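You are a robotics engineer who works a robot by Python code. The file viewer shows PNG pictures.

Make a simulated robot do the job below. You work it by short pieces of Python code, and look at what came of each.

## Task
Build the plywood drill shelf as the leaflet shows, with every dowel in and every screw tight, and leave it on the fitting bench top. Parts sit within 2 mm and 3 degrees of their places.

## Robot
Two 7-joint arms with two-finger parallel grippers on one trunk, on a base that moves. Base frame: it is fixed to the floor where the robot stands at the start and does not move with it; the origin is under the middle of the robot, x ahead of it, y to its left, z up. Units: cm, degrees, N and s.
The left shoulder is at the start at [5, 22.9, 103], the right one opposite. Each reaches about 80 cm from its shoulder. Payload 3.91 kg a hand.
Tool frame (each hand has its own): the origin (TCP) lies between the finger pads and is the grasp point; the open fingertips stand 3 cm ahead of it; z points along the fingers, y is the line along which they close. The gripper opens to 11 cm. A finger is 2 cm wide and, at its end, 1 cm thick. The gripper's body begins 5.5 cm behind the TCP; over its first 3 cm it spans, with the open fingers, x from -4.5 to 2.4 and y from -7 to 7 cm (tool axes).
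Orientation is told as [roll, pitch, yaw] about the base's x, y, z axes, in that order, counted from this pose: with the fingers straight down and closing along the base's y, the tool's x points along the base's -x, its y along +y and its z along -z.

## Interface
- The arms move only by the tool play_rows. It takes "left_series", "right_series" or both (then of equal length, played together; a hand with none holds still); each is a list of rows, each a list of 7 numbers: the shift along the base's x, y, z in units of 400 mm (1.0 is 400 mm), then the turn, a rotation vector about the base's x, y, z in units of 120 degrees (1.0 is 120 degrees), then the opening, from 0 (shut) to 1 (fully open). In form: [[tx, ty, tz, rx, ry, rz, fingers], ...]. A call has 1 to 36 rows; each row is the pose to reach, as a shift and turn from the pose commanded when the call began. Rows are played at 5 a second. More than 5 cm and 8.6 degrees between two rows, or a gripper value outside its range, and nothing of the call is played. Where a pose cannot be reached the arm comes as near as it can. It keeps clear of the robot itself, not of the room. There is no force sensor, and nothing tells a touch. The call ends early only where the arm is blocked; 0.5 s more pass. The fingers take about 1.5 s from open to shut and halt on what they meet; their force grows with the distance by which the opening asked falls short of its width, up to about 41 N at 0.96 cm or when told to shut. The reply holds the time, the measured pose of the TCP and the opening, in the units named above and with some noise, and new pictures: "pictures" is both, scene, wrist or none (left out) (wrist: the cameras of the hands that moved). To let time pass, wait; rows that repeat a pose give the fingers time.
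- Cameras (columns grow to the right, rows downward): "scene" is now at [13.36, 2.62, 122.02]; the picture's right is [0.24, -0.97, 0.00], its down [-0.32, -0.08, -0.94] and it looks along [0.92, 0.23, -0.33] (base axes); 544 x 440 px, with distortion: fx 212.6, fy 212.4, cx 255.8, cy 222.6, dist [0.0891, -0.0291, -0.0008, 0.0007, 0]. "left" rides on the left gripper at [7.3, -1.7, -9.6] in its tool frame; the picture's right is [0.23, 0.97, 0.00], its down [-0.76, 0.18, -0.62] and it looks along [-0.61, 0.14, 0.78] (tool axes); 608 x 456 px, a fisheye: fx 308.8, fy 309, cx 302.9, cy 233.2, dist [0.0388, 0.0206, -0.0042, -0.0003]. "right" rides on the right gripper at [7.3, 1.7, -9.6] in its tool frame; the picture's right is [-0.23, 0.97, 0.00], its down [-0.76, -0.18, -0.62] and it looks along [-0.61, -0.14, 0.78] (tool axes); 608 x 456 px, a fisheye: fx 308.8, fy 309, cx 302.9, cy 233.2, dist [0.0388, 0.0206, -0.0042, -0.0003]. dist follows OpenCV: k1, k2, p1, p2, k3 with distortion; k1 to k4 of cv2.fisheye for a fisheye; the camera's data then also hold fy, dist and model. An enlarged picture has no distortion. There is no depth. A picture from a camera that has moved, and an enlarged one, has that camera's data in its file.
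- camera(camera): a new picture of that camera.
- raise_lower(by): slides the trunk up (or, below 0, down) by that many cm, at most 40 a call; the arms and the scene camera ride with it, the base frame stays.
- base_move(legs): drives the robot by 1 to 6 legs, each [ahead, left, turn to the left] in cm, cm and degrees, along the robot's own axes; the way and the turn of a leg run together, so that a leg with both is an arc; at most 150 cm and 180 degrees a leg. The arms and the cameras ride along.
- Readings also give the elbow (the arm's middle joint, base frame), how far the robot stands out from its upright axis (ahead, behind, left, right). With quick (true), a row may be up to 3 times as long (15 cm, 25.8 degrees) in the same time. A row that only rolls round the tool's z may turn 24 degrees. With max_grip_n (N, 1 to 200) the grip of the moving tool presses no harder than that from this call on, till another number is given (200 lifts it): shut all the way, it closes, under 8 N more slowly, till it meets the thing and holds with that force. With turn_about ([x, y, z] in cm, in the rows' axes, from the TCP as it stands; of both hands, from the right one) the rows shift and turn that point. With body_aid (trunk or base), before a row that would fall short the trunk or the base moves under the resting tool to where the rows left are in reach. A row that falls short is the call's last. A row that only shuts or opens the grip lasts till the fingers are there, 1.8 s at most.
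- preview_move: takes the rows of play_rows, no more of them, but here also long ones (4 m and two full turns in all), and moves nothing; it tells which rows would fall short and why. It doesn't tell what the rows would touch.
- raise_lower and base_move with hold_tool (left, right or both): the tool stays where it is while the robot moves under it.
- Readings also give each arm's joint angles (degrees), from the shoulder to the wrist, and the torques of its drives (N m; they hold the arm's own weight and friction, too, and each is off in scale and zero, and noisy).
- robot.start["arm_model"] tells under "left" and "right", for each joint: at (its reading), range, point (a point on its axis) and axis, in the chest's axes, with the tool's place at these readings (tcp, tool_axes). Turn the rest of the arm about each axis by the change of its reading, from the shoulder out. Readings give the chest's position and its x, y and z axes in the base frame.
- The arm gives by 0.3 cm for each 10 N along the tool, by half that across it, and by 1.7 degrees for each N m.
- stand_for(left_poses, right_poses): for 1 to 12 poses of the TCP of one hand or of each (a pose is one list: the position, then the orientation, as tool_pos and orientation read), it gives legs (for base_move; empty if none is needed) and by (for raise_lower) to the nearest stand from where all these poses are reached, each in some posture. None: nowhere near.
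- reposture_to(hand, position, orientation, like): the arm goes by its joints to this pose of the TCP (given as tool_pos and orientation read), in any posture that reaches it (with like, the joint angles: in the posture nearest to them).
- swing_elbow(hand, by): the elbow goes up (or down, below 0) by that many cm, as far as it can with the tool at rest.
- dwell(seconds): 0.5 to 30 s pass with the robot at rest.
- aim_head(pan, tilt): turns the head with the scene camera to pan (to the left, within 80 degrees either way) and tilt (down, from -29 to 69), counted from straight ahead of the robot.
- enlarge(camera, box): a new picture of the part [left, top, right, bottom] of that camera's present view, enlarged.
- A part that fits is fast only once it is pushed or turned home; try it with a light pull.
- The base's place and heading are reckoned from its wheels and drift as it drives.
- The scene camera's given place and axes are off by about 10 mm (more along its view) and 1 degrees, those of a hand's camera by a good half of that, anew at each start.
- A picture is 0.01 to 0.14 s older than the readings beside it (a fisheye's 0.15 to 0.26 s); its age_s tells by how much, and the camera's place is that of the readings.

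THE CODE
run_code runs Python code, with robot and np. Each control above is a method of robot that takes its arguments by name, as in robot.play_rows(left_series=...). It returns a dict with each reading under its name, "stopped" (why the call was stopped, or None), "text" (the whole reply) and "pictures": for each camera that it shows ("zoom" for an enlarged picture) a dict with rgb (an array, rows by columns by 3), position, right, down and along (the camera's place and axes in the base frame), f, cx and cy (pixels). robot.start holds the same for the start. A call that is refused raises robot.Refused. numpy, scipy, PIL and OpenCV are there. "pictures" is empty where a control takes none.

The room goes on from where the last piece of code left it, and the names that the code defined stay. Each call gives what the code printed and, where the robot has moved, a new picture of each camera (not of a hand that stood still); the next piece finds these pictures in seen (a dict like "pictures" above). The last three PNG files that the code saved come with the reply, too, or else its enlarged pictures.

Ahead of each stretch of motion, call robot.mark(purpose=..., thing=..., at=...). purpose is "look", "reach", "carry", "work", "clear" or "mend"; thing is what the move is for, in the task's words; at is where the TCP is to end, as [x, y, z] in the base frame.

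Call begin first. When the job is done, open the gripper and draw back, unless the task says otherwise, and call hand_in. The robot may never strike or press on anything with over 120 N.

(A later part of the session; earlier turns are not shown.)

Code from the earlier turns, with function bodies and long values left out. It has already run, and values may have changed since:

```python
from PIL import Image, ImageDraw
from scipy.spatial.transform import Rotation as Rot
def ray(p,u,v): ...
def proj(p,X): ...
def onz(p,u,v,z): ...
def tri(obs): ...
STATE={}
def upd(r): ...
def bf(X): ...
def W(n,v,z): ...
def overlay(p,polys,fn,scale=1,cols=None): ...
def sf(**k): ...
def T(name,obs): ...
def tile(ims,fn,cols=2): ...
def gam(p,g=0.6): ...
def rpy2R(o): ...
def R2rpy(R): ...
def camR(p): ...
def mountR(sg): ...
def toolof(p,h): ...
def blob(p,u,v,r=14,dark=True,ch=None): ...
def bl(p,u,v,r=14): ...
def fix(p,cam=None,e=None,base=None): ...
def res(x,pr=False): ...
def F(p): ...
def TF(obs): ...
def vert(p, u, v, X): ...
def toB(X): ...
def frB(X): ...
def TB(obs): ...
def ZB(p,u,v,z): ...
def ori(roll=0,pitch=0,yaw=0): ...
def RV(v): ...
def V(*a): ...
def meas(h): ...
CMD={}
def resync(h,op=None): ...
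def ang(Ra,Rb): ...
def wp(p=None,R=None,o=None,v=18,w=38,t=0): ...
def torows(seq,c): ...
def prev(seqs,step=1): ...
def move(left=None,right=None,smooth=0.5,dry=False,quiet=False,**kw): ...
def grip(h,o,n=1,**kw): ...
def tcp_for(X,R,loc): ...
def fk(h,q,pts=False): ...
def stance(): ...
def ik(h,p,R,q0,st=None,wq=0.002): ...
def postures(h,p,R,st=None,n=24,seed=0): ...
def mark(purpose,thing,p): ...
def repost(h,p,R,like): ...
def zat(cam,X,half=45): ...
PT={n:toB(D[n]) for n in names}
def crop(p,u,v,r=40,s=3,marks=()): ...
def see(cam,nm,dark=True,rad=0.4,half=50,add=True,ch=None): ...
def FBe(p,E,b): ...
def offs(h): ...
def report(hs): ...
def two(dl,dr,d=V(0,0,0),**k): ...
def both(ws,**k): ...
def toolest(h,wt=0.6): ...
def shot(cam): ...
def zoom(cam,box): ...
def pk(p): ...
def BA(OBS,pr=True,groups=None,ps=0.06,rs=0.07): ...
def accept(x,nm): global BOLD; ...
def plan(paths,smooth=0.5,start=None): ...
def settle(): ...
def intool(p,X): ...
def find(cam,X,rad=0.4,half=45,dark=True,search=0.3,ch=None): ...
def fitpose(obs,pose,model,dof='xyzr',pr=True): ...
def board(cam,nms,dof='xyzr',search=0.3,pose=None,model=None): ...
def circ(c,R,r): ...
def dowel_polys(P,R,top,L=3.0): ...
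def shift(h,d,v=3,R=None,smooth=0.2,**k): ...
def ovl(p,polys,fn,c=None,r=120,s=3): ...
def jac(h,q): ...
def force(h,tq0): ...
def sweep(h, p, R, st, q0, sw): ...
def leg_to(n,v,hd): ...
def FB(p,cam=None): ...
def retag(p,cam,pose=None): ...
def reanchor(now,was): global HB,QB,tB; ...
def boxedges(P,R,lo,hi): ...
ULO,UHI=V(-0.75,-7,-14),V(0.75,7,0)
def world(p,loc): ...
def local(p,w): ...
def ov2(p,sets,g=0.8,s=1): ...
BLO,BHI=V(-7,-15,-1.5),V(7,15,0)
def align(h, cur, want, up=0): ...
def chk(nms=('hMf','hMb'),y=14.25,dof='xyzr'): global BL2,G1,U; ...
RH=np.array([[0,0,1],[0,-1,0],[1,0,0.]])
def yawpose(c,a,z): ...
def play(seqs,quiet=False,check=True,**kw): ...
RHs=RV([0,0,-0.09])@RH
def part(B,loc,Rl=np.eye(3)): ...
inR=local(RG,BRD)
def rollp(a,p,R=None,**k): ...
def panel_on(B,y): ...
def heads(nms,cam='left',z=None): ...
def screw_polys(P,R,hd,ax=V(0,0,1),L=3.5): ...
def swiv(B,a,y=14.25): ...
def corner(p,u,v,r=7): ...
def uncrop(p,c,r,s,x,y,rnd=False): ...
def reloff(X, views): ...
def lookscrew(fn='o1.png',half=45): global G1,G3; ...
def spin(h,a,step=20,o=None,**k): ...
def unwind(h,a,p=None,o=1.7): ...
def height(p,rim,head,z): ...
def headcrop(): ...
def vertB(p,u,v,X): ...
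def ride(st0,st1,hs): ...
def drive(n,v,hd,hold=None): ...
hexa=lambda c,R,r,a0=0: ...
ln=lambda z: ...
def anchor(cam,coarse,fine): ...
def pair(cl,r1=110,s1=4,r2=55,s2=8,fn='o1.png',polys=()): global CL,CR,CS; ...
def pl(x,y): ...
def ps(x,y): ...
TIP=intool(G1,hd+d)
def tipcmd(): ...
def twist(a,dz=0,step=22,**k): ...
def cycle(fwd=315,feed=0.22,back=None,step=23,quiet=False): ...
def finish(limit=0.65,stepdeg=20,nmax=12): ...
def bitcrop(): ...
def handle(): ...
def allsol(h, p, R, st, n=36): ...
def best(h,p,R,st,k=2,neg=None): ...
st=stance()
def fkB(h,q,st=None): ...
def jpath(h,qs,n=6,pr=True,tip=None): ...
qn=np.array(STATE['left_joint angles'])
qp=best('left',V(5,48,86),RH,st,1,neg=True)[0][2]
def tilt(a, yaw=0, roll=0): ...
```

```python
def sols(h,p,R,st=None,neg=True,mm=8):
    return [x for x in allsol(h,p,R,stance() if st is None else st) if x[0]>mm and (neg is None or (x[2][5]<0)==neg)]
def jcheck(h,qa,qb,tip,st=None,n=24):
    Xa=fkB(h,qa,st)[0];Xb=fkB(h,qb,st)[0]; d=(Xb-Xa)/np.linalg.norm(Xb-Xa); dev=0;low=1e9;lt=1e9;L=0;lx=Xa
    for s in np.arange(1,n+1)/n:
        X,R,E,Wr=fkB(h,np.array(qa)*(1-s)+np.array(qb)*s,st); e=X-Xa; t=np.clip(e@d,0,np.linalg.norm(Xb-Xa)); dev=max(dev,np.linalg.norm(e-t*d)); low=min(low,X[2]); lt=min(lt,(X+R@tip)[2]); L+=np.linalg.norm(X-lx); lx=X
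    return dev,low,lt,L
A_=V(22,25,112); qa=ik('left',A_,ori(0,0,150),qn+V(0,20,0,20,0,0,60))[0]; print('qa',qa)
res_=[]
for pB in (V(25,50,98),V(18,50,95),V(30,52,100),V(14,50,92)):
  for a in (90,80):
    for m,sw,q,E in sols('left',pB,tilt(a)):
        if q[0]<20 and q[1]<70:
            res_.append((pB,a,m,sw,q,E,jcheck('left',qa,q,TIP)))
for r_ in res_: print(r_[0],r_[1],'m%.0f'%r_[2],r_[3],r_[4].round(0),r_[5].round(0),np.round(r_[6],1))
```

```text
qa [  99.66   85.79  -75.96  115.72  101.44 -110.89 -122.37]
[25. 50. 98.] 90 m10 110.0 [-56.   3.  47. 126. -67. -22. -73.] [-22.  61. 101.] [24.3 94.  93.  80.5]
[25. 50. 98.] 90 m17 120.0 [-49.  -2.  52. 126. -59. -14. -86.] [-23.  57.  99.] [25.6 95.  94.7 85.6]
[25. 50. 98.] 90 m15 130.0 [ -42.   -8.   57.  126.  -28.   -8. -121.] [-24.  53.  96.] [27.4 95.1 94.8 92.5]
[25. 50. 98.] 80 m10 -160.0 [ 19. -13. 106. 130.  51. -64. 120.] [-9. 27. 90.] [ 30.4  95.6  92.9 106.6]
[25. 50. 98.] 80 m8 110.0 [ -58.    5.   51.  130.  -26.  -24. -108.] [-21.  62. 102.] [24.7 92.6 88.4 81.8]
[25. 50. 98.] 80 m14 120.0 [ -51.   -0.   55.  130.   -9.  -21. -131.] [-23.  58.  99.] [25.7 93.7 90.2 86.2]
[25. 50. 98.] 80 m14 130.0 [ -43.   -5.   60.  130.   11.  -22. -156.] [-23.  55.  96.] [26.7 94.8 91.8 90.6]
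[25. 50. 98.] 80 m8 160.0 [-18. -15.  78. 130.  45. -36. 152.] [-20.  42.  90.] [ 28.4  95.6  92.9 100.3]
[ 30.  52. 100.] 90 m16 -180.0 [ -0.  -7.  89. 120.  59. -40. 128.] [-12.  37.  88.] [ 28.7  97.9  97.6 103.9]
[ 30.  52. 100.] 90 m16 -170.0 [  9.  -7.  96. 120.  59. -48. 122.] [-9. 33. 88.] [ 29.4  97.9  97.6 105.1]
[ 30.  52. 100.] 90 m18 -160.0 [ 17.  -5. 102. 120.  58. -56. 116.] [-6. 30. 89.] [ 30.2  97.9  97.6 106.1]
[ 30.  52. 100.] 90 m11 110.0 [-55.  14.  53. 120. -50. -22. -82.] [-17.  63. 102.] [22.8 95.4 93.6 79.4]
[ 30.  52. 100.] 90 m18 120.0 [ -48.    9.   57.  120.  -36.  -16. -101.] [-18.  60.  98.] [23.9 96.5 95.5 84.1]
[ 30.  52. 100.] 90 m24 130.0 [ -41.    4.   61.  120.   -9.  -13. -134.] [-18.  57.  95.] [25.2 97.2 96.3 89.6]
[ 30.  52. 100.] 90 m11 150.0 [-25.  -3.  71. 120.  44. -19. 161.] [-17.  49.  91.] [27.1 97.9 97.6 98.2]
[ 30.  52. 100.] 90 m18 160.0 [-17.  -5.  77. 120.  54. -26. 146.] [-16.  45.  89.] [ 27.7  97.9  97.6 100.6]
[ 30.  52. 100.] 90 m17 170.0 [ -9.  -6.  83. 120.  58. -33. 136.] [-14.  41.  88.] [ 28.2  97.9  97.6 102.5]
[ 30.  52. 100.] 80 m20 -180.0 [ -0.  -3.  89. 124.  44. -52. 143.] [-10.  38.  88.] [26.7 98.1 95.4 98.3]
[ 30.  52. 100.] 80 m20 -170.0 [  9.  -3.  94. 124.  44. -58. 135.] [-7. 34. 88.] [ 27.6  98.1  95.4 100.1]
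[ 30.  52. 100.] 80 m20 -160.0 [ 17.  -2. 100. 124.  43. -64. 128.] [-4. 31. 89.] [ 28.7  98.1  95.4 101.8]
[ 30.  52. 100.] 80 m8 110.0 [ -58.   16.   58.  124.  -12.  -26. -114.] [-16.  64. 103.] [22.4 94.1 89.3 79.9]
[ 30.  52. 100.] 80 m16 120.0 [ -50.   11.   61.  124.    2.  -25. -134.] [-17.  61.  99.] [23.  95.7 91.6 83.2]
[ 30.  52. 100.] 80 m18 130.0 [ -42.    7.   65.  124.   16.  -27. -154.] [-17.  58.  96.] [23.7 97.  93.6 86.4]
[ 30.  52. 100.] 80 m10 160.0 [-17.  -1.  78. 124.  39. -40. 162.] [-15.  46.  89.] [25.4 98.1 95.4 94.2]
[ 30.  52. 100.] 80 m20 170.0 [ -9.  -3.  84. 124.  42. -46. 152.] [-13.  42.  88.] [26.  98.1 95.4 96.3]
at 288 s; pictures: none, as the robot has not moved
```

```python
def xf(stA,stB):
    # maps a pose of B-frame as seen from stance stA to the same chest-relative pose at stance stB
    Rz=RV([0,0,stB[3]-stA[3]])
    return lambda c:[stB[:3]+Rz@(c[0]-stA[:3]),Rz@c[1],c[2]]
def emu(h,path,stN,pr=True):
    st=stance(); a=xf(st,stN); b=xf(stN,st)
    s=plan({h:path},0.5,start={h:a(CMD[h])}); seq=[b(c) for c in s[h]]
    N=len(seq); idx=np.unique(np.linspace(0,N-1,min(N,36)).round().astype(int))
    r=robot.preview_move(**{h+'_series':torows([seq[i] for i in idx],CMD[h])})
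    if pr: print(N,len(idx),r['text'][:260])
    return 'fall short' not in r['text']
for stN in (V(-30.4,22,118.8,-20),V(-30.4,22,127,-20),V(-30.4,26,118.8,0),V(-30.4,26,127,0),V(-30.4,29.8,128,-55.5),V(-30.4,29.8,127,-35)):
  for v2 in (42,50,58):
    path=[wp(V(28,v2-12,108),tilt(20),v=25,w=60),wp(V(28,v2,98),tilt(70),v=25),wp(V(12,v2,87),RH,v=25),wp(V(3.5,v2,82),RH),wp(V(3.5,v2,79.4),RH)]
    print(stN,v2,end=' '); emu('left',path,stN)
```

```text
[-30.4  22.  118.8 -20. ] 42 22 22 every row is in reach
[-30.4  22.  118.8 -20. ] 50 23 23 every row is in reach
[-30.4  22.  118.8 -20. ] 58 24 24 every row is in reach
[-30.4  22.  127.  -20. ] 42 22 22 every row is in reach
[-30.4  22.  127.  -20. ] 50 23 23 every row is in reach
[-30.4  22.  127.  -20. ] 58 24 24 every row is in reach
[-30.4  26.  118.8   0. ] 42 20 20 every row is in reach
[-30.4  26.  118.8   0. ] 50 20 20 every row is in reach
[-30.4  26.  118.8   0. ] 58 20 20 every row is in reach
[-30.4  26.  127.    0. ] 42 20 20 left hand would fall short: row 17, 18, 19, 20 (row 17: the arm would meet the robot's body; short by 1.8 cm and 0.0 degrees; the last pose is in reach with the trunk moved by -15.0 cm; with body_aid the robot looks for a place from which the rows are in reach
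[-30.4  26.  127.    0. ] 50 20 20 every row is in reach
[-30.4  26.  127.    0. ] 58 21 21 every row is in reach
[-30.4  29.8 128.  -55.5] 42 26 26 left hand would fall short: row 23, 24, 25, 26 (row 23: the arm would meet the robot's body; short by 2.1 cm and 0.0 degrees; no clear posture reaches the last pose from here; it does with the base -7.1 cm ahead and -7.1 to the left; it does with the tool turn
[-30.4  29.8 128.  -55.5] 50 28 28 every row is in reach
[-30.4  29.8 128.  -55.5] 58 29 29 left hand would fall short: row 21, 22, 23, 24, 25, 26, 27, 28, 29 (row 21: joint 2, 3 at its end (1 is at the shoulder); short by 1.6 cm and 3.0 degrees; another posture of the arm reaches the last pose; with body_aid the robot looks for a place from which th
[-30.4  29.8 127.  -35. ] 42 23 23 left hand would fall short: row 20, 21, 22, 23 (row 20: the arm would meet the robot's body; short by 3.5 cm and 0.0 degrees; no clear posture reaches the last pose from here; it does with the base -7.1 cm ahead and -7.1 to the left; it does with the tool turn
[-30.4  29.8 127.  -35. ] 50 24 24 every row is in reach
[-30.4  29.8 127.  -35. ] 58 26 26 every row is in reach
at 288 s; pictures: scene
```

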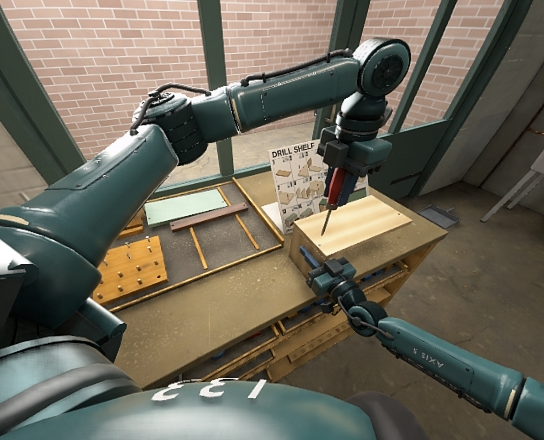

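```python
for zc in (118.8,123,127.5):
  for v2 in (47,50,53):
    stN=stance(); stN[2]=zc
    path=[wp(V(28,v2-12,108),tilt(20),v=25,w=60),wp(V(28,v2,98),tilt(70),v=25),wp(V(12,v2,87),RH,v=25),wp(V(3.5,v2,82),RH),wp(V(3.5,v2,79.4),RH)]
    print(zc,v2,end=' '); ok=emu('left',path,stN)
    if ok:
      for yw in (0,180):
        path2=path+[wp(V(3.5,v2,84)),wp(V(16,v2-3,92),tilt(55)),wp(V(24.3,36.7,88),ori(0,0,yw),w=60),wp(V(24.3,36.7,82))]
        print('     on',yw,end=' '); emu('left',path2,stN)
```

```text
118.8 47 27 27 left hand would fall short: row 21, 22, 23, 24, 25, 26, 27 (row 21: joint 3, 6 at its end (1 is at the shoulder); short by 3.4 cm and 3.0 degrees; another posture of the arm reaches the last pose; with body_aid the robot looks for a place from which the rows a
118.8 50 27 27 left hand would fall short: row 20, 21, 22, 23, 24, 25, 26, 27 (row 20: joint 2, 3 at its end (1 is at the shoulder); short by 1.8 cm and 2.0 degrees; another posture of the arm reaches the last pose; with body_aid the robot looks for a place from which the ro
118.8 53 28 28 left hand would fall short: row 21, 22, 23, 24, 25, 26, 27, 28 (row 21: joint 2, 3 at its end (1 is at the shoulder); short by 1.8 cm and 2.0 degrees; another posture of the arm reaches the last pose; with body_aid the robot looks for a place from which the ro
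123 47 27 27 left hand would fall short: row 21, 26, 27 (row 21: joint 3, 6 at its end (1 is at the shoulder); short by 4.6 cm and 5.0 degrees; the last pose is in reach with the trunk moved by -5.0 cm; with body_aid the robot looks for a place from which the rows are in r
123 50 27 27 left hand would fall short: row 20, 21, 22, 23, 24, 25, 26, 27 (row 20: joint 2, 3 at its end (1 is at the shoulder); short by 4.5 cm and 5.0 degrees; another posture of the arm reaches the last pose; with body_aid the robot looks for a place from which the ro
123 53 28 28 left hand would fall short: row 21, 22, 23, 24, 25, 26, 27, 28 (row 21: joint 2, 3 at its end (1 is at the shoulder); short by 4.2 cm and 5.0 degrees; another posture of the arm reaches the last pose; with body_aid the robot looks for a place from which the ro
127.5 47 27 27 left hand would fall short: row 25, 26, 27 (row 25: the arm would meet the robot's body; short by 0.8 cm and 0.0 degrees; the last pose is in reach with the trunk moved by -15.0 cm; with body_aid the robot looks for a place from which the rows are in reach)
127.5 50 28 28 every row is in reach
     on 0 50 36 left hand would fall short: row 36 (row 36: joint 1 at its end (1 is at the shoulder); short by 0.6 cm and 0.0 degrees; another posture of the arm reaches the last pose; with body_aid the robot looks for a place from which the rows are in reach)
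     on 180 40 36 left hand would fall short: row 35, 36 (row 35: joint 1 at its end (1 is at the shoulder); short by 2.0 cm and 0.0 degrees; another posture of the arm reaches the last pose; with body_aid the robot looks for a place from which the rows are in reach)
127.5 53 28 28 left hand would fall short: row 20, 21, 22, 23, 24, 25, 26, 27, 28 (row 20: joint 2, 3 at its end (1 is at the shoulder); short by 2.1 cm and 4.0 degrees; another posture of the arm reaches the last pose; with body_aid the robot looks for a place from which th
at 288 s; pictures: scene
```

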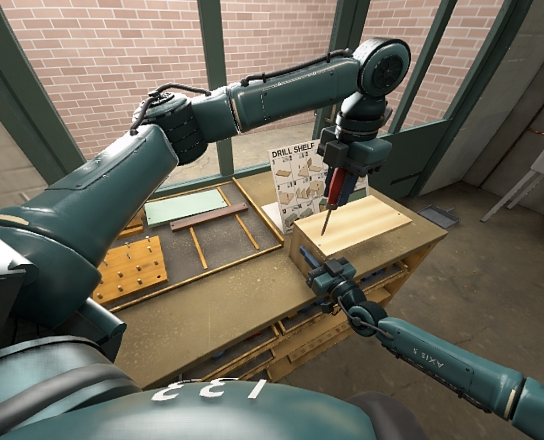

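```python
mark('clear','red screwdriver',V(30,27,106))
move(left=[wp(V(7,-4,113),ori(0,0,100),v=20,w=40),wp(V(30,27,106),tilt(20),v=28,w=42)])
mark('carry','shelf base with side, turned upright',V(6.65,-10.88,83.45))
move(right=[rollp(180,V(6.65,-8,89.6),v=8),rollp(170,V(6.65,-8,90)),rollp(120,V(6.65,-9,90)),rollp(60,V(6.65,-10,88)),rollp(6,V(6.65,-10.88,85.4)),rollp(2,V(6.65,-10.88,84.2),v=4,w=10)])
settle()
B_=world(shot('right'),inR); print(B_[0],Rot.from_matrix(B_[1]).as_euler('xyz',degrees=True))
tile([ov2(shot(c),[(boxedges(*B_,BLO,BHI),'cyan'),(boxedges(*panel_on(B_,14.25),ULO,UHI),'red')],s=2 if c=='scene' else 1) for c in('scene','right')],'o1.png')
```

```text
left cmd [ 30.  27. 106.] [   0.   20. -180.] | off [ 0.02 -0.03  0.21] [0.   0.09 0.24] [-0.03  0.02 -0.13] [ 0.09  0.1  -0.16] | w 2.67 
   q [92.2, 93.4, -82.4, 118.6, 74.8, -95.1, -101.5] tq [5.57, -0.84, 4.82, 0.1, -0.45, 0.17, 0.01] elbow [ 17.  56. 119.]
right cmd [  6.65 -10.88  84.2 ] [-89.9  88.   90. ] | off [ 0.11 -0.01 -0.11] [ 0.16 -0.11 -0.1 ] [0.18 0.13 0.17] [0.2  0.12 0.2 ] | w 1.47 
   q [50.4, 15.1, -94.2, 63.0, -116.8, -28.4, -1.3] tq [17.44, -0.89, 8.21, 5.01, 0.49, -2.47, 0.66] elbow [-38. -10.  99.]
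[ 8.41  3.49 80.67] [ -2.11  -0.29 179.84]
at 299 s; pictures: scene, right, left
```

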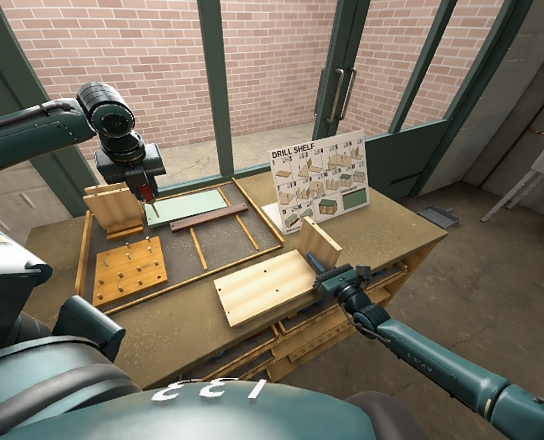

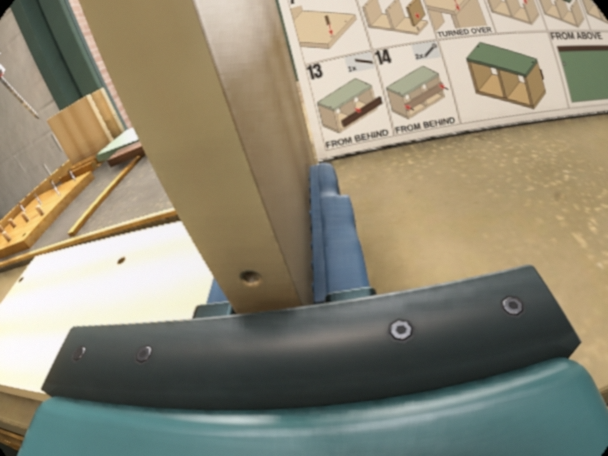

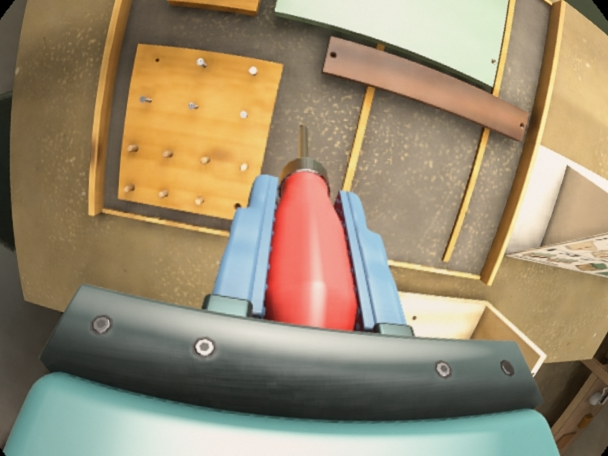

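View o1.png

```text
The path o1.png is not an absolute path, it should start with `/`. Maybe you meant /o1.png?
```

```python
import os; print(os.getcwd(), os.listdir('.'))
tile([ov2(shot(c),[(boxedges(*B_,BLO,BHI),'cyan'),(boxedges(*panel_on(B_,14.25),ULO,UHI),'red')],s=2 if c=='scene' else 1) for c in('scene','right')],'o2.png')
```

```text
/workdir/runs/start0 ['o3.png', 'now.json', '.link', '.new', '.mark', '.shown', 'o1.png', 'printed.txt', 'o2.png', 'pics']
at 299 s; pictures: none, as the robot has not moved
```

View /workdir/runs/start0/o2.png

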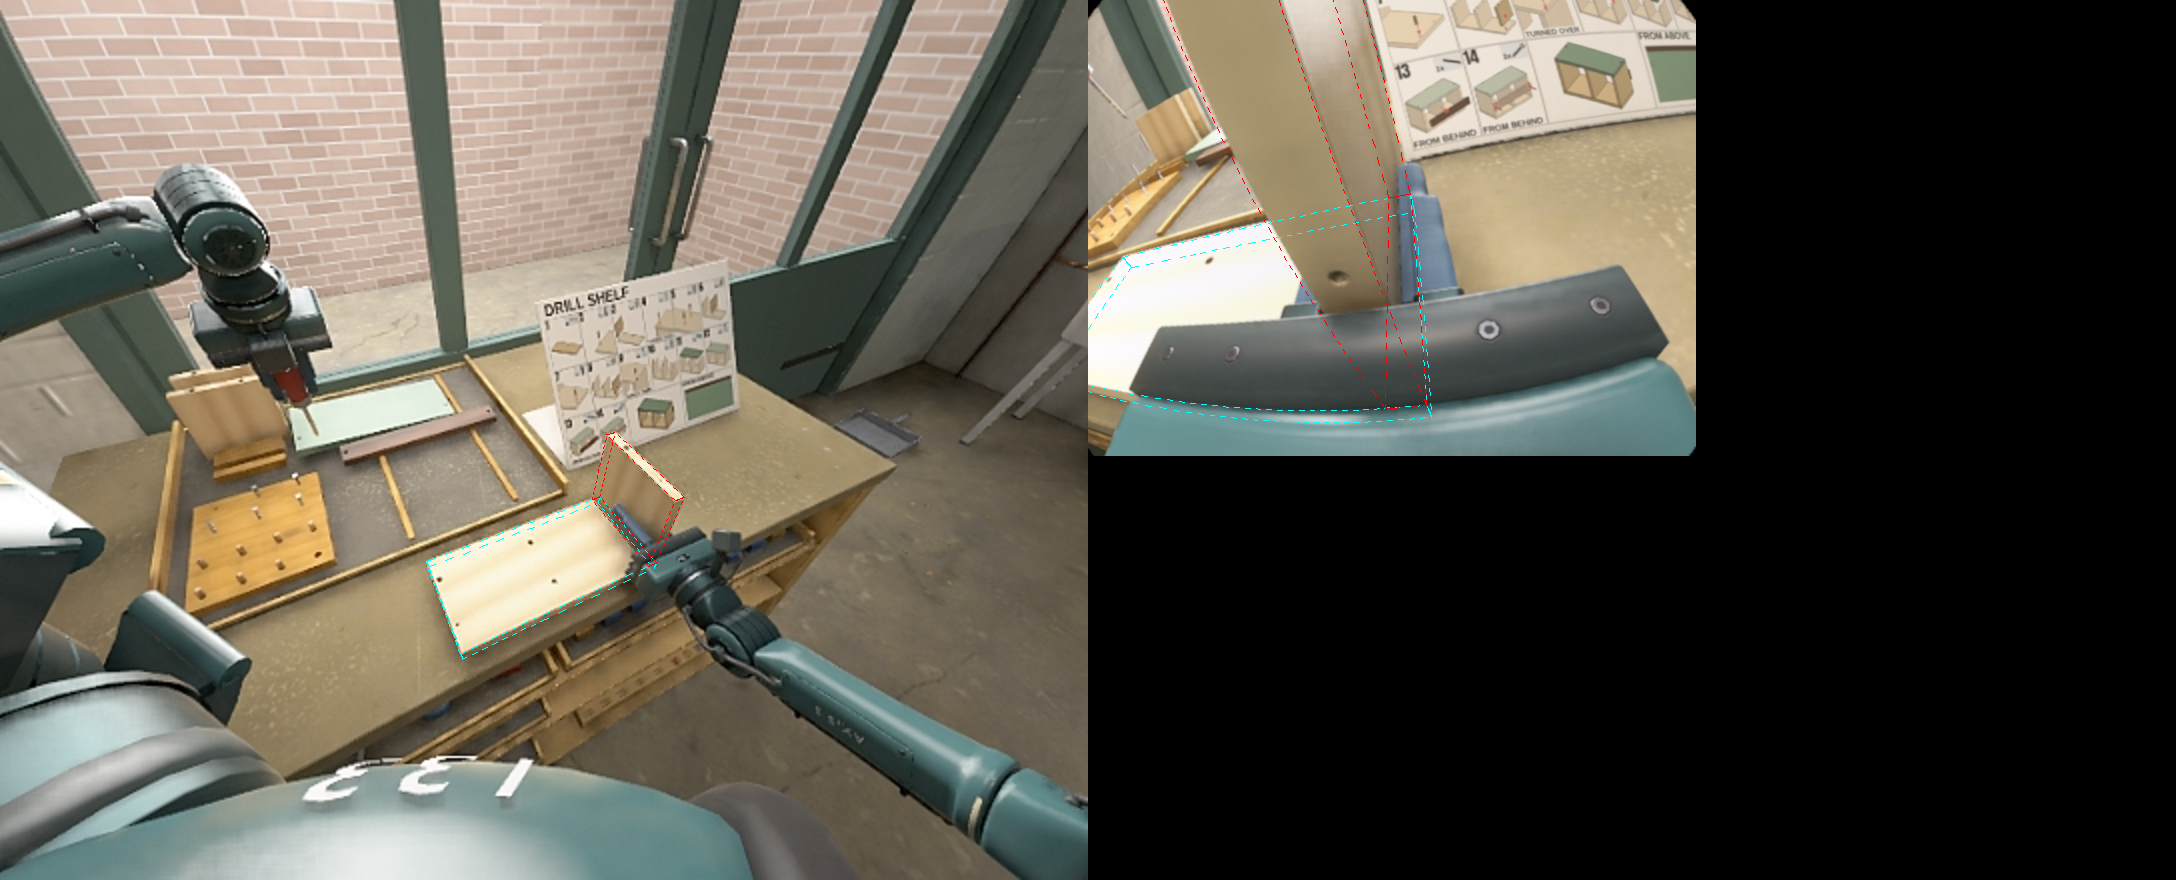

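```python
move(right=[rollp(0.3,V(6.65,-10.88,83.4),v=2,w=4)],smooth=0.2)
mark('clear','side panel',V(-5,-10.9,85))
grip('right',4.5,quiet=True)
move(right=[wp(V(4,-10.88,83.7),RHs,v=10),wp(V(-5,-10.9,85),v=16)])
stS=stance()
def emu_hold(h,st1,st0=None,n=24):
    st0=stance() if st0 is None else st0; seq=[]
    for s in np.arange(1,n+1)/n: seq.append(xf(st0*(1-s)+st1*s,stance())(CMD[h]))
    print(robot.preview_move(**{h+'_series':torows(seq,CMD[h])})['text'][:250])
for stN in(V(-30.4,22,118.8,-20),V(-30.4,26,118.8,-25),V(-30.4,29.8,118.8,-25),V(-30.4,29.8,118.8,-20)):
    print(stN); emu_hold('right',stN)
    for v2 in (50,54,58):
        path=[wp(V(24,v2,98),tilt(65),v=25),wp(V(12,v2,87),RH,v=25),wp(V(3.5,v2,82),RH),wp(V(3.5,v2,79.4),RH),wp(V(3.5,v2,84)),wp(V(16,v2-5,92),tilt(55)),wp(V(24.3,36.7,88),ori(0,0,180),w=60),wp(V(24.3,36.7,82))]
        print('  ',v2,end=' '); emu('left',path,stN)
```

```text
right cmd [  6.65 -10.88  83.4 ] [-89.9  89.7  90. ] | off [-0.05  0.    0.03] [ 0.04 -0.14  0.07] [0.18 0.15 0.01] [0.39 0.08 0.1 ] | w 1.47 
   q [50.0, 14.6, -94.7, 61.6, -117.5, -29.5, -1.9] tq [16.02, -0.41, 7.69, 4.78, 0.57, -1.89, 0.62] elbow [-38. -10.  99.]
right cmd [ -5.  -10.9  85. ] [-179.9   90.     0. ] | off [0.11 0.11 0.08] [ 0.13 -0.03 -0.02] [ 0.27 -0.11 -0.03] [ 0.39 -0.1   0.1 ] | w 4.46 
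   q [44.9, 36.2, -92.1, 86.9, -115.9, -29.0, -10.7] tq [13.07, 3.05, 6.32, 3.75, -0.04, -1.0, 0.08] elbow [-50. -12. 100.]
[-30.4  22.  118.8 -20. ]
every row is in reach
   50 30 30 every row is in reach
   54 30 30 every row is in reach
   58 30 30 every row is in reach
[-30.4  26.  118.8 -25. ]
every row is in reach
   50 29 29 every row is in reach
   54 29 29 every row is in reach
   58 30 30 every row is in reach
[-30.4  29.8 118.8 -25. ]
every row is in reach
   50 29 29 every row is in reach
   54 29 29 every row is in reach
   58 30 30 every row is in reach
[-30.4  29.8 118.8 -20. ]
every row is in reach
   50 30 30 every row is in reach
   54 30 30 every row is in reach
   58 30 30 every row is in reach
at 303 s; pictures: scene, right
```

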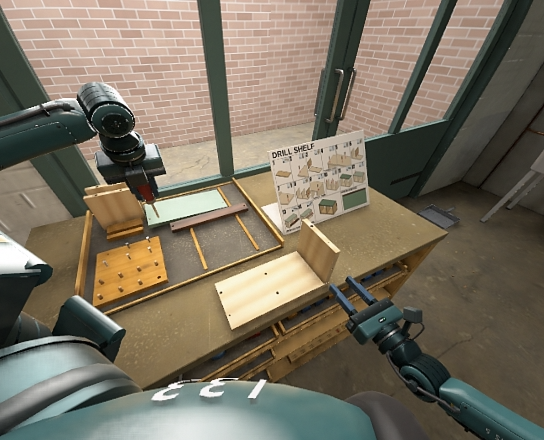

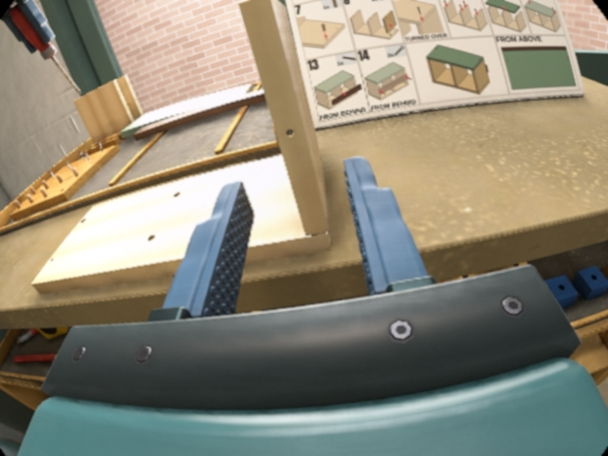

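```python
settle()
BRD=[V(8.35,3.45,79.41),RV([0,0,180])]
f,obs,ims=board('scene',['hMf','hMb','hR','sR'],dof='xyr'); 
f2,obs2,ims2=board('right',['hMf','hMb','hR','sR'],dof='xyr')
Bs=f
pz=zat('right',V(4,-10.8,84),110); ps_=zat('scene',V(8,-10.8,86),42)
U=panel_on(f2,14.25)
tile([ov2(pz,[(boxedges(*f2,BLO,BHI),'cyan'),(boxedges(*U,ULO,UHI),'red')]),ov2(ps_,[(boxedges(*f,BLO,BHI),'cyan'),(boxedges(*panel_on(f,14.25),ULO,UHI),'red')])],'o1.png')
tile(ims+ims2,'o2.png',4)
zoom('right',[290,0,590,130]); Image.fromarray(zoom('right',[300,10,600,130])['rgb']).save('o3.png')
```

```text
fit [ 8.39  3.33 79.41] [  0.     0.   179.64] res mm [-0.23  0.17 -0.11  0.13  0.12  0.02  0.21 -0.24]
fit [ 8.68  3.65 79.41] [   0.      0.   -179.93] res mm [-0.96  0.38 -0.22 -0.31  0.33  0.93  1.25  0.34]
at 303 s; pictures: scene, o1.png, o2.png, o3.png
```

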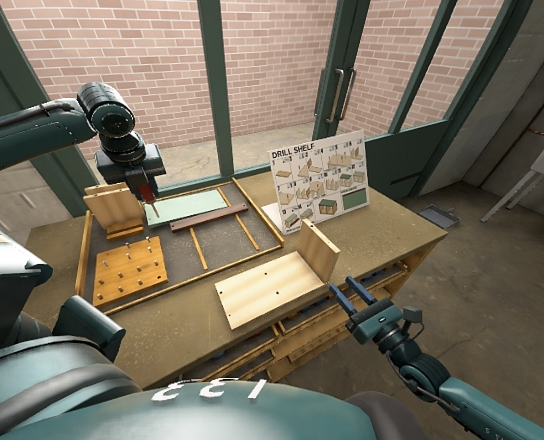

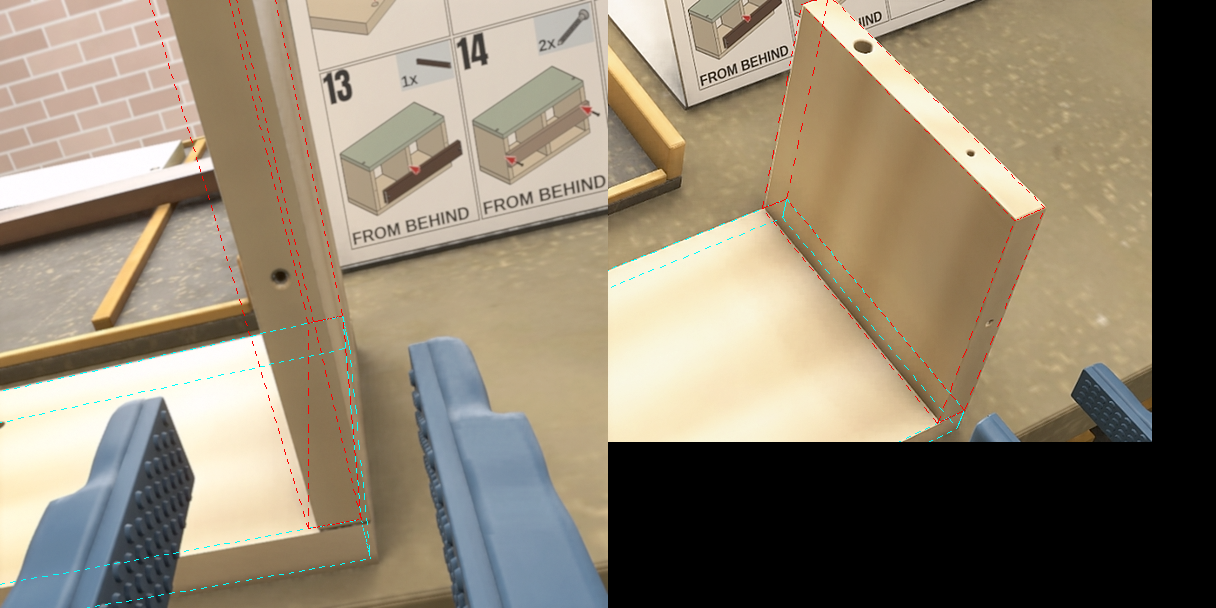

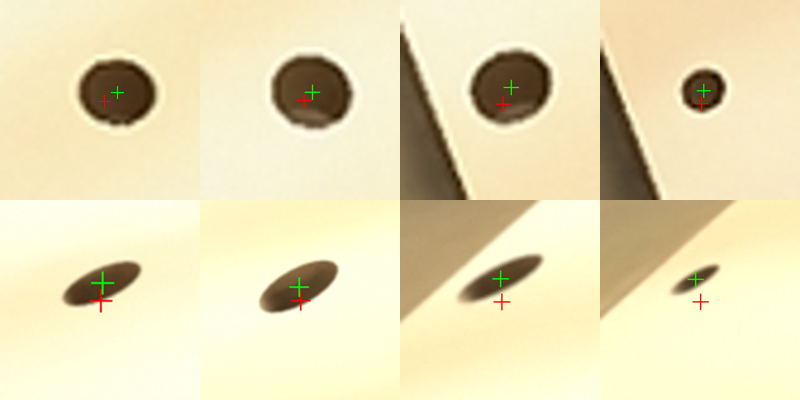

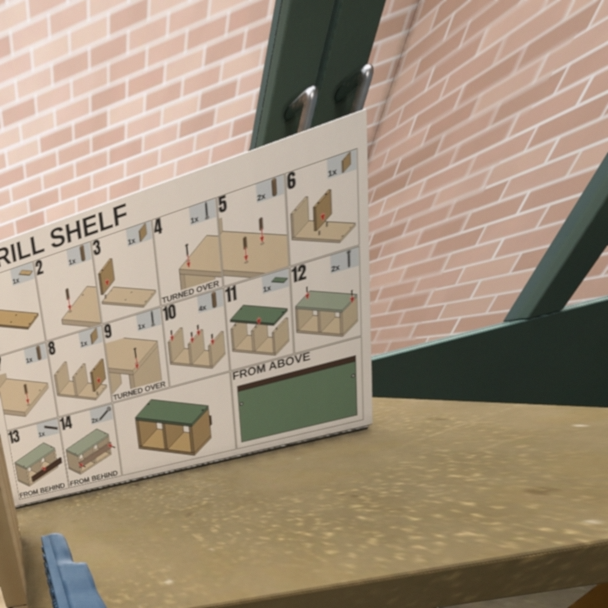

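```python
BRD=f; BRD0=[f[0].copy(),f[1].copy()]
mark('carry','red screwdriver, laid down for now',V(3.5,50,79.4))
drive(-30.6,24.5,-25,hold='right')
p=shot('scene'); ov2(p,[(boxedges(*BRD,BLO,BHI),'cyan'),([circ(PT[k],np.eye(3),0.4) for k in PT if k[0]=='d'],'red')],s=2).save('o1.png')
```

```text
stopped: None t 307.9 [-30.41  24.7  118.92 -25.61]
left cmd [ 23.27  52.46 106.18] [  -0.3   19.9 -150.4] | off [-0.02  0.04  0.03] [ 0.02 -0.04 -0.03] [0. 0. 0.] [-0.06 -0.2  -0.13] | w 2.67 
   q [92.4, 93.2, -82.2, 118.5, 75.0, -95.5, -101.6] tq [5.73, -1.09, 5.3, 0.13, -0.36, 0.16, 0.07] elbow [ -3.  71. 119.]
right cmd [ -5.23 -11.02  84.98] [   9.4   89.9 -171.3] | off [-0.05  0.08  0.04] [ 0.05 -0.08 -0.04] [0. 0. 0.] [ 0.02 -0.14 -0.07] | w 4.46 
   q [16.2, 63.4, -79.0, 110.4, -93.3, -50.9, -40.7] tq [6.81, 7.62, 4.72, 4.65, -0.47, -0.81, 0.1] elbow [-43. -25. 104.]
at 308 s; pictures: scene, right, left, o1.png
```

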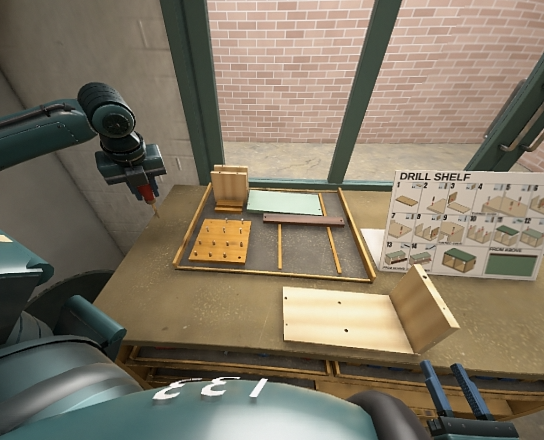

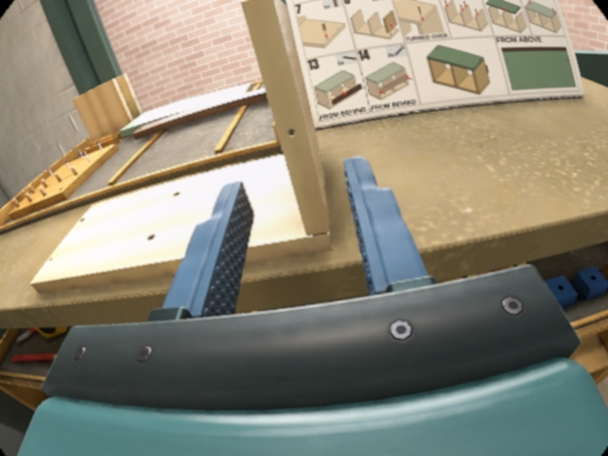

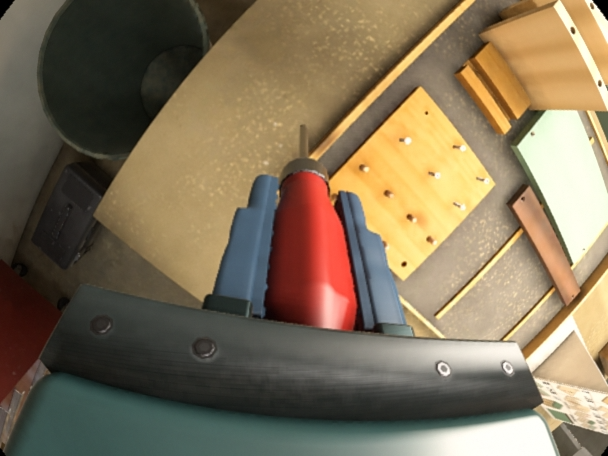

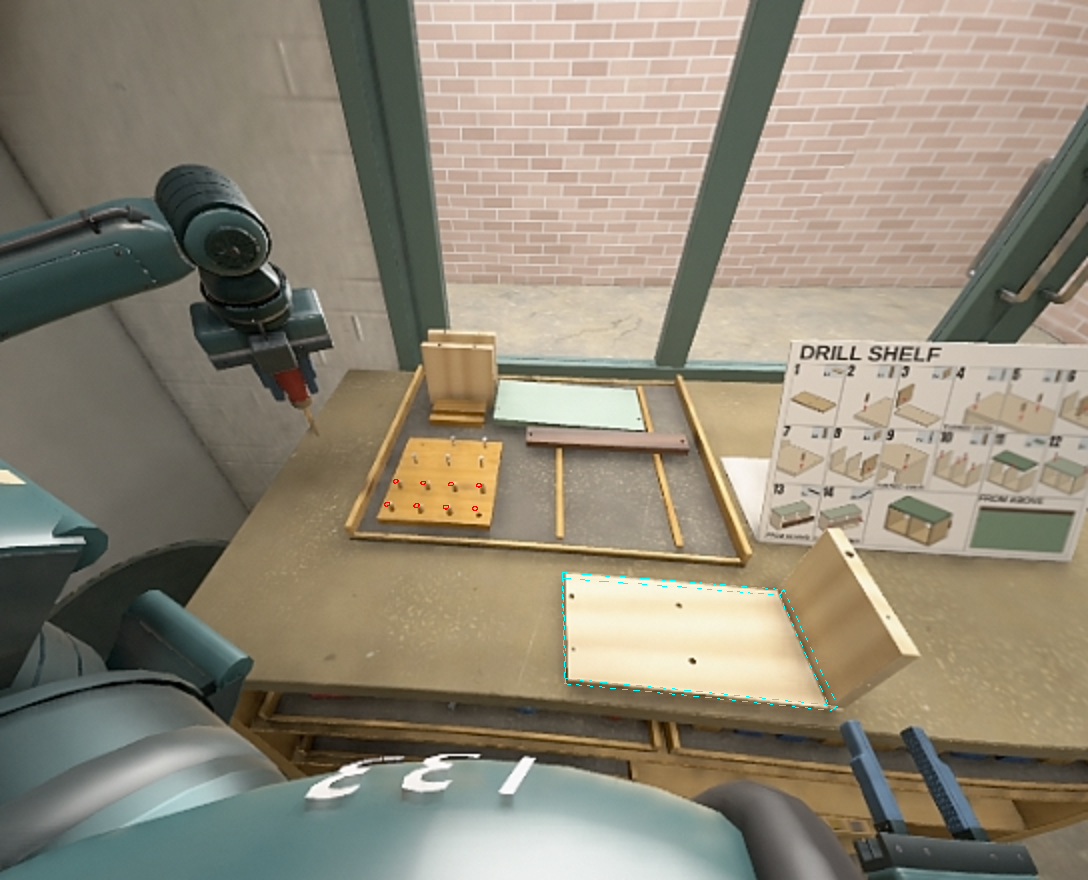

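```python
f,obs,ims=board('scene',['hMf','hMb','hR','sR'],dof='xyr',search=0.6)
reanchor(f,BRD0)
f,obs,ims=board('scene',['hMf','hMb','hR','sR'],dof='xyr')
for k in('s0','s1','s2','s3','s4'):
    p,a,b,im=find('left',PT[k],0.39,dark=False,ch=2,search=0.6); print(k,ZB(p,a,b,82.67)-PT[k])
p=shot('scene')
for u,v in((260/2,688/2),(400/2,697/2),(650/2,719/2)): print(ZB(p,u,v,77.9))
G3=zat('scene',CMD['left'][0]+CMD['left'][1]@V(0,0,4),50); P,R=toolest('left')
G1=zat('left',P+R@V(0,0,4),120)
ax_=[np.array([P+R@V(TIP[0],TIP[1],z) for z in np.linspace(-5.5,13.95,20)])]
tile([ov2(G3,[(ax_,'cyan')]),ov2(G1,[(ax_,'cyan')])],'o1.png')
pz=zat('scene',V(0,50,78),50); ov2(pz,[([np.linspace(V(0,30,77.9),V(0,70,77.9),30)],'cyan')]).save('o2.png')
```

```text
fit [ 8.03  3.2  79.41] [  0.     0.   178.02] res mm [-1.8   1.42 -3.12  1.26 -1.55 -1.15  6.46 -0.54]
stance [-30.63  23.74 118.92 -23.99]
fit [ 8.54  3.08 79.41] [   0.      0.   -179.31] res mm [-0.19  0.17 -0.17 -0.08  0.18  0.09  0.19 -0.09]
s0 [-0.54  0.21  0.01]
s1 [-0.6   0.21 -0.  ]
s2 [-0.7   0.21 -0.  ]
s3 [-0.54  0.3  -0.  ]
s4 [-0.64  0.31  0.  ]
[-1.96 54.44 77.9 ]
[-1.73 37.66 77.9 ]
[-1.2   8.68 77.9 ]
at 308 s; pictures: o1.png, o2.png
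```

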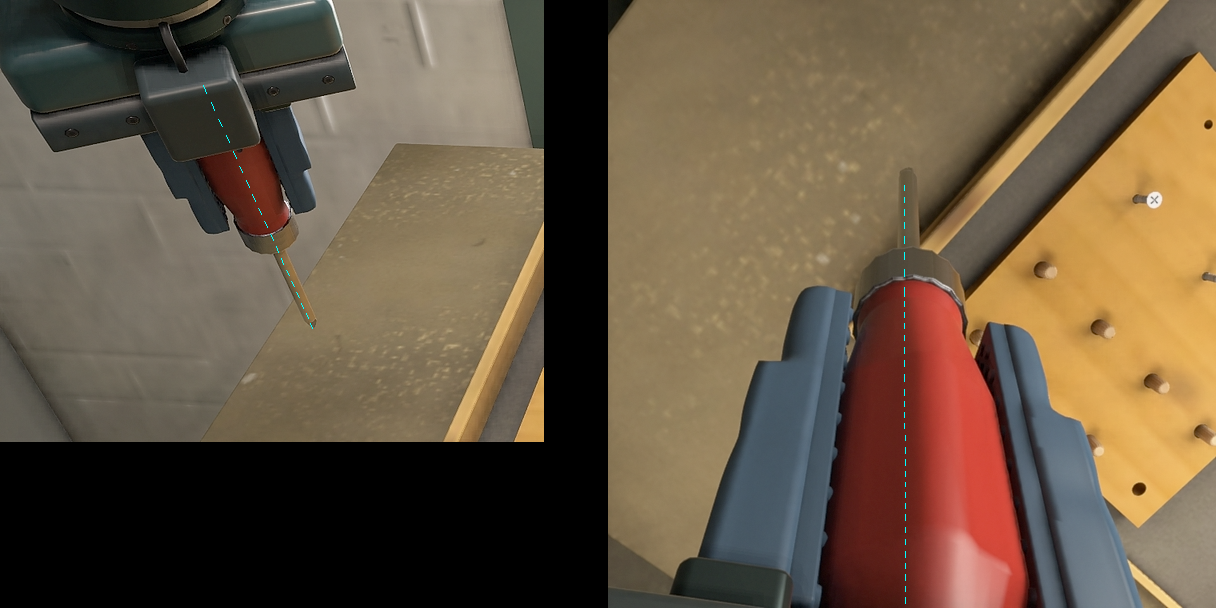

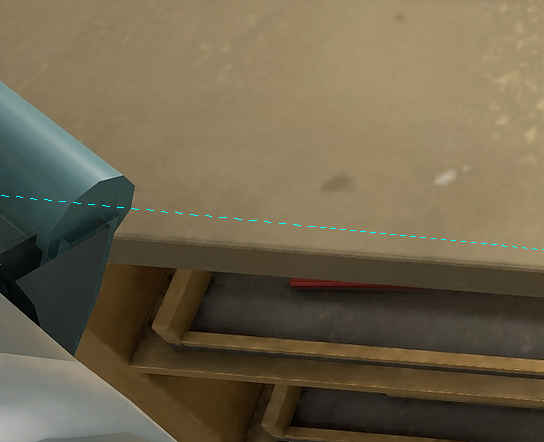

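```python
reanchor(f,BRD0)
f,obs,ims=board('scene',['hMf','hMb','hR','sR'],dof='xyr')
for k in('s0','s2','s4'):
    p,a,b,im=find('left',PT[k],0.39,dark=False,ch=2,search=0.6); print(k,ZB(p,a,b,82.67)-PT[k])
pz=zat('scene',V(0,50,78),50)
g=pz['rgb'].astype(float).mean(2)
for u in(150,300,500):
    col=g[200:300,u-4:u+5].mean(1); d=col[:-3]-col[3:]; i=np.argsort(-d)[:1][0]; print(u,200+i+1.5,ZB(pz,u,200+i+1.5,77.9))
ov2(pz,[([np.linspace(V(0,30,77.9),V(0,70,77.9),30)],'cyan')]).save('o2.png')
Image.fromarray(zat('scene',CMD['left'][0]+CMD['left'][1]@V(0,0,4),30)['rgb']).save('o1.png')
```

```text
stance [-30.4   24.7  118.92 -25.04]
fit [ 8.39  3.33 79.41] [  0.     0.   179.66] res mm [-0.21  0.17 -0.15 -0.07  0.17  0.12  0.19 -0.13]
s0 [-0.15 -0.03  0.01]
s2 [-0.09 -0.03 -0.  ]
s4 [-0.14 -0.01  0.  ]
150 249.5 [-1.41 54.9  77.9 ]
300 234.5 [-0.33 48.62 77.9 ]
500 249.5 [-0.29 39.66 77.9 ]
at 308 s; pictures: o2.png, o1.png
```

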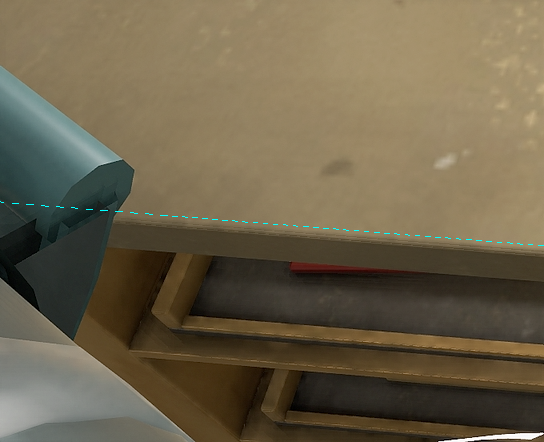

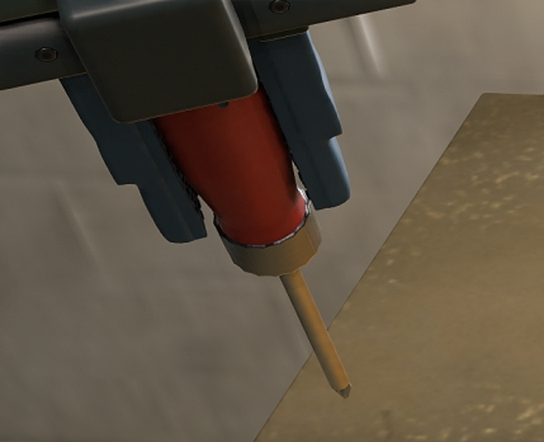

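```python
CMD['right'][1]=RHs if ang(CMD['right'][1],RHs)<0.3 else CMD['right'][1]
mark('carry','red screwdriver, laid down for now',V(3.8,50,79.7))
move(left=[wp(V(19,50,96),tilt(65),v=22,w=42),wp(V(7,50,87),RH,v=20),wp(V(3.8,50,83.2),v=12),wp(V(3.8,50,80.4),v=6)])
settle(); tq0=np.array(STATE['left_joint torques'])
G3=zat('scene',V(6,50,80),60); Image.fromarray(G3['rgb']).save('o1.png')
```

```text
left cmd [ 3.8 50.  80.4] [180.  90.   0.] | off [0.05 0.08 0.02] [0.05 0.07 0.13] [-0.24  0.16 -0.21] [-0.25  0.16 -0.22] | w 2.67 
   q [2.5, 62.5, -96.6, 108.1, -71.7, -111.5, -41.0] tq [0.35, 6.57, 0.83, 2.63, -0.71, -0.95, 0.03] elbow [ -5.  67. 103.]
at 313 s; pictures: scene, left, o1.png
```

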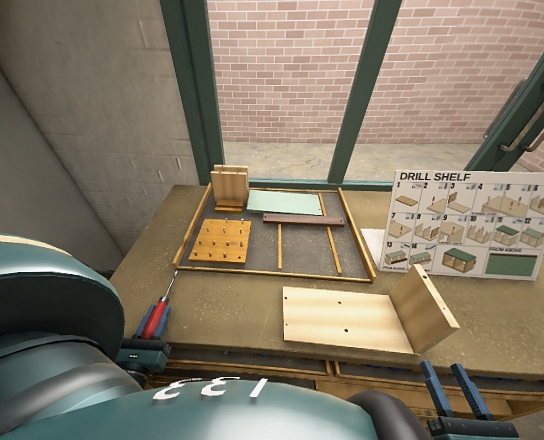

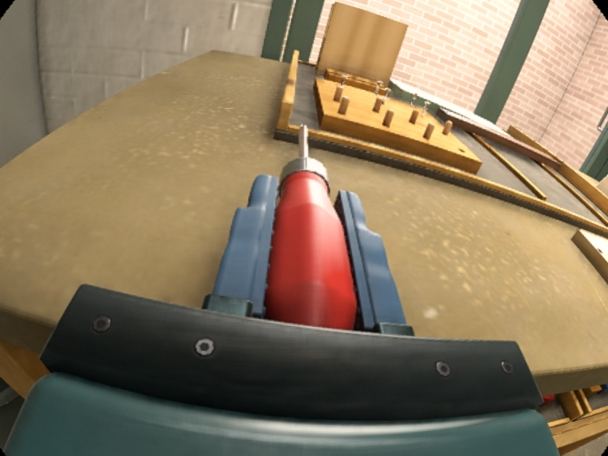

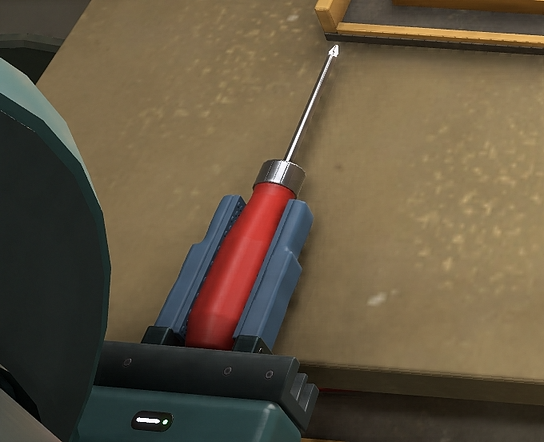

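```python
shift('left',[0,0,-0.85],v=1.5); settle(); print(force('left',tq0), offs('left'))
```

```text
left cmd [ 3.8  50.   79.55] [180.  90.   0.] | off [0.02 0.05 0.05] [0.09 0.13 0.12] [-0.16 -0.09 -0.17] [-0.09 -0.05 -0.22] | w 2.67 
   q [-4.4, 61.3, -87.8, 105.9, -74.2, -108.3, -41.2] tq [-0.08, 6.97, 0.6, 1.99, -0.56, -0.91, 0.1] elbow [ -6.  68. 102.]
(array([-0.06,  0.47, -1.04]), array([ 0.01,  0.3 , -0.22])) (array([0.03, 0.05, 0.04]), array([-0.16, -0.04, -0.22]), array([0.09, 0.13, 0.11]), array([-0.1 , -0.03, -0.22]))
at 314 s; pictures: scene, left
```

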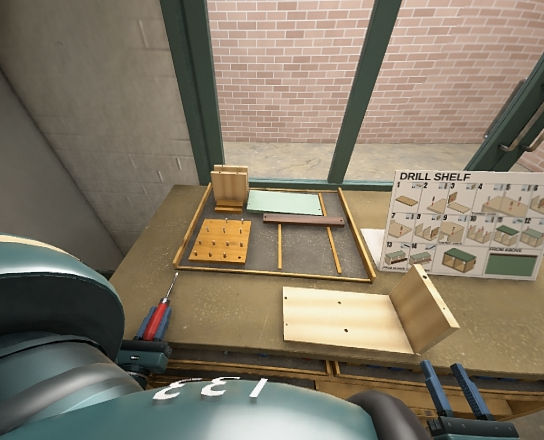

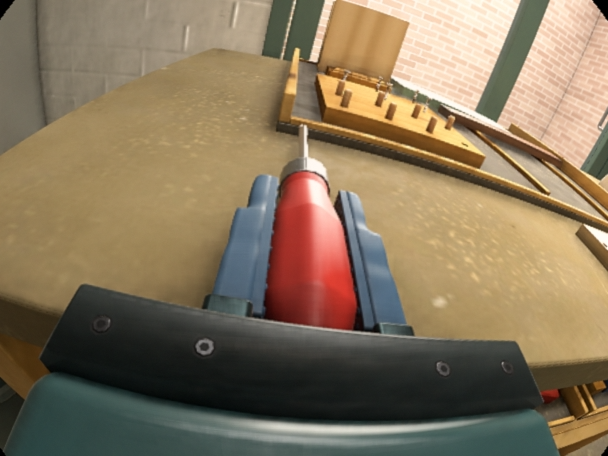

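```python
tq0=np.array(STATE['left_joint torques']); shift('left',[0,0,-0.3],v=1.0); settle(); print(force('left',tq0), offs('left'))
G3=zat('scene',V(6,50,80),45); Image.fromarray(G3['rgb']).save('o1.png')
```

```text
left cmd [ 3.8  50.   79.25] [180.  90.   0.] | off [0.08 0.04 0.16] [0.1  0.12 0.37] [-0.17  0.25 -0.3 ] [-0.18  0.24 -0.32] | w 2.67 
   q [-9.3, 61.1, -81.7, 105.7, -75.9, -105.5, -41.7] tq [-2.94, 5.17, 0.08, 1.41, 0.43, 0.98, 0.1] elbow [ -7.  68. 103.]
(array([ 0.05, -2.85, -9.89]), array([-0.03, -0.36,  0.28])) (array([0.09, 0.03, 0.16]), array([-0.16,  0.35, -0.33]), array([0.1 , 0.11, 0.37]), array([-0.18,  0.36, -0.22]))
at 316 s; pictures: scene, right, left, o1.png
```

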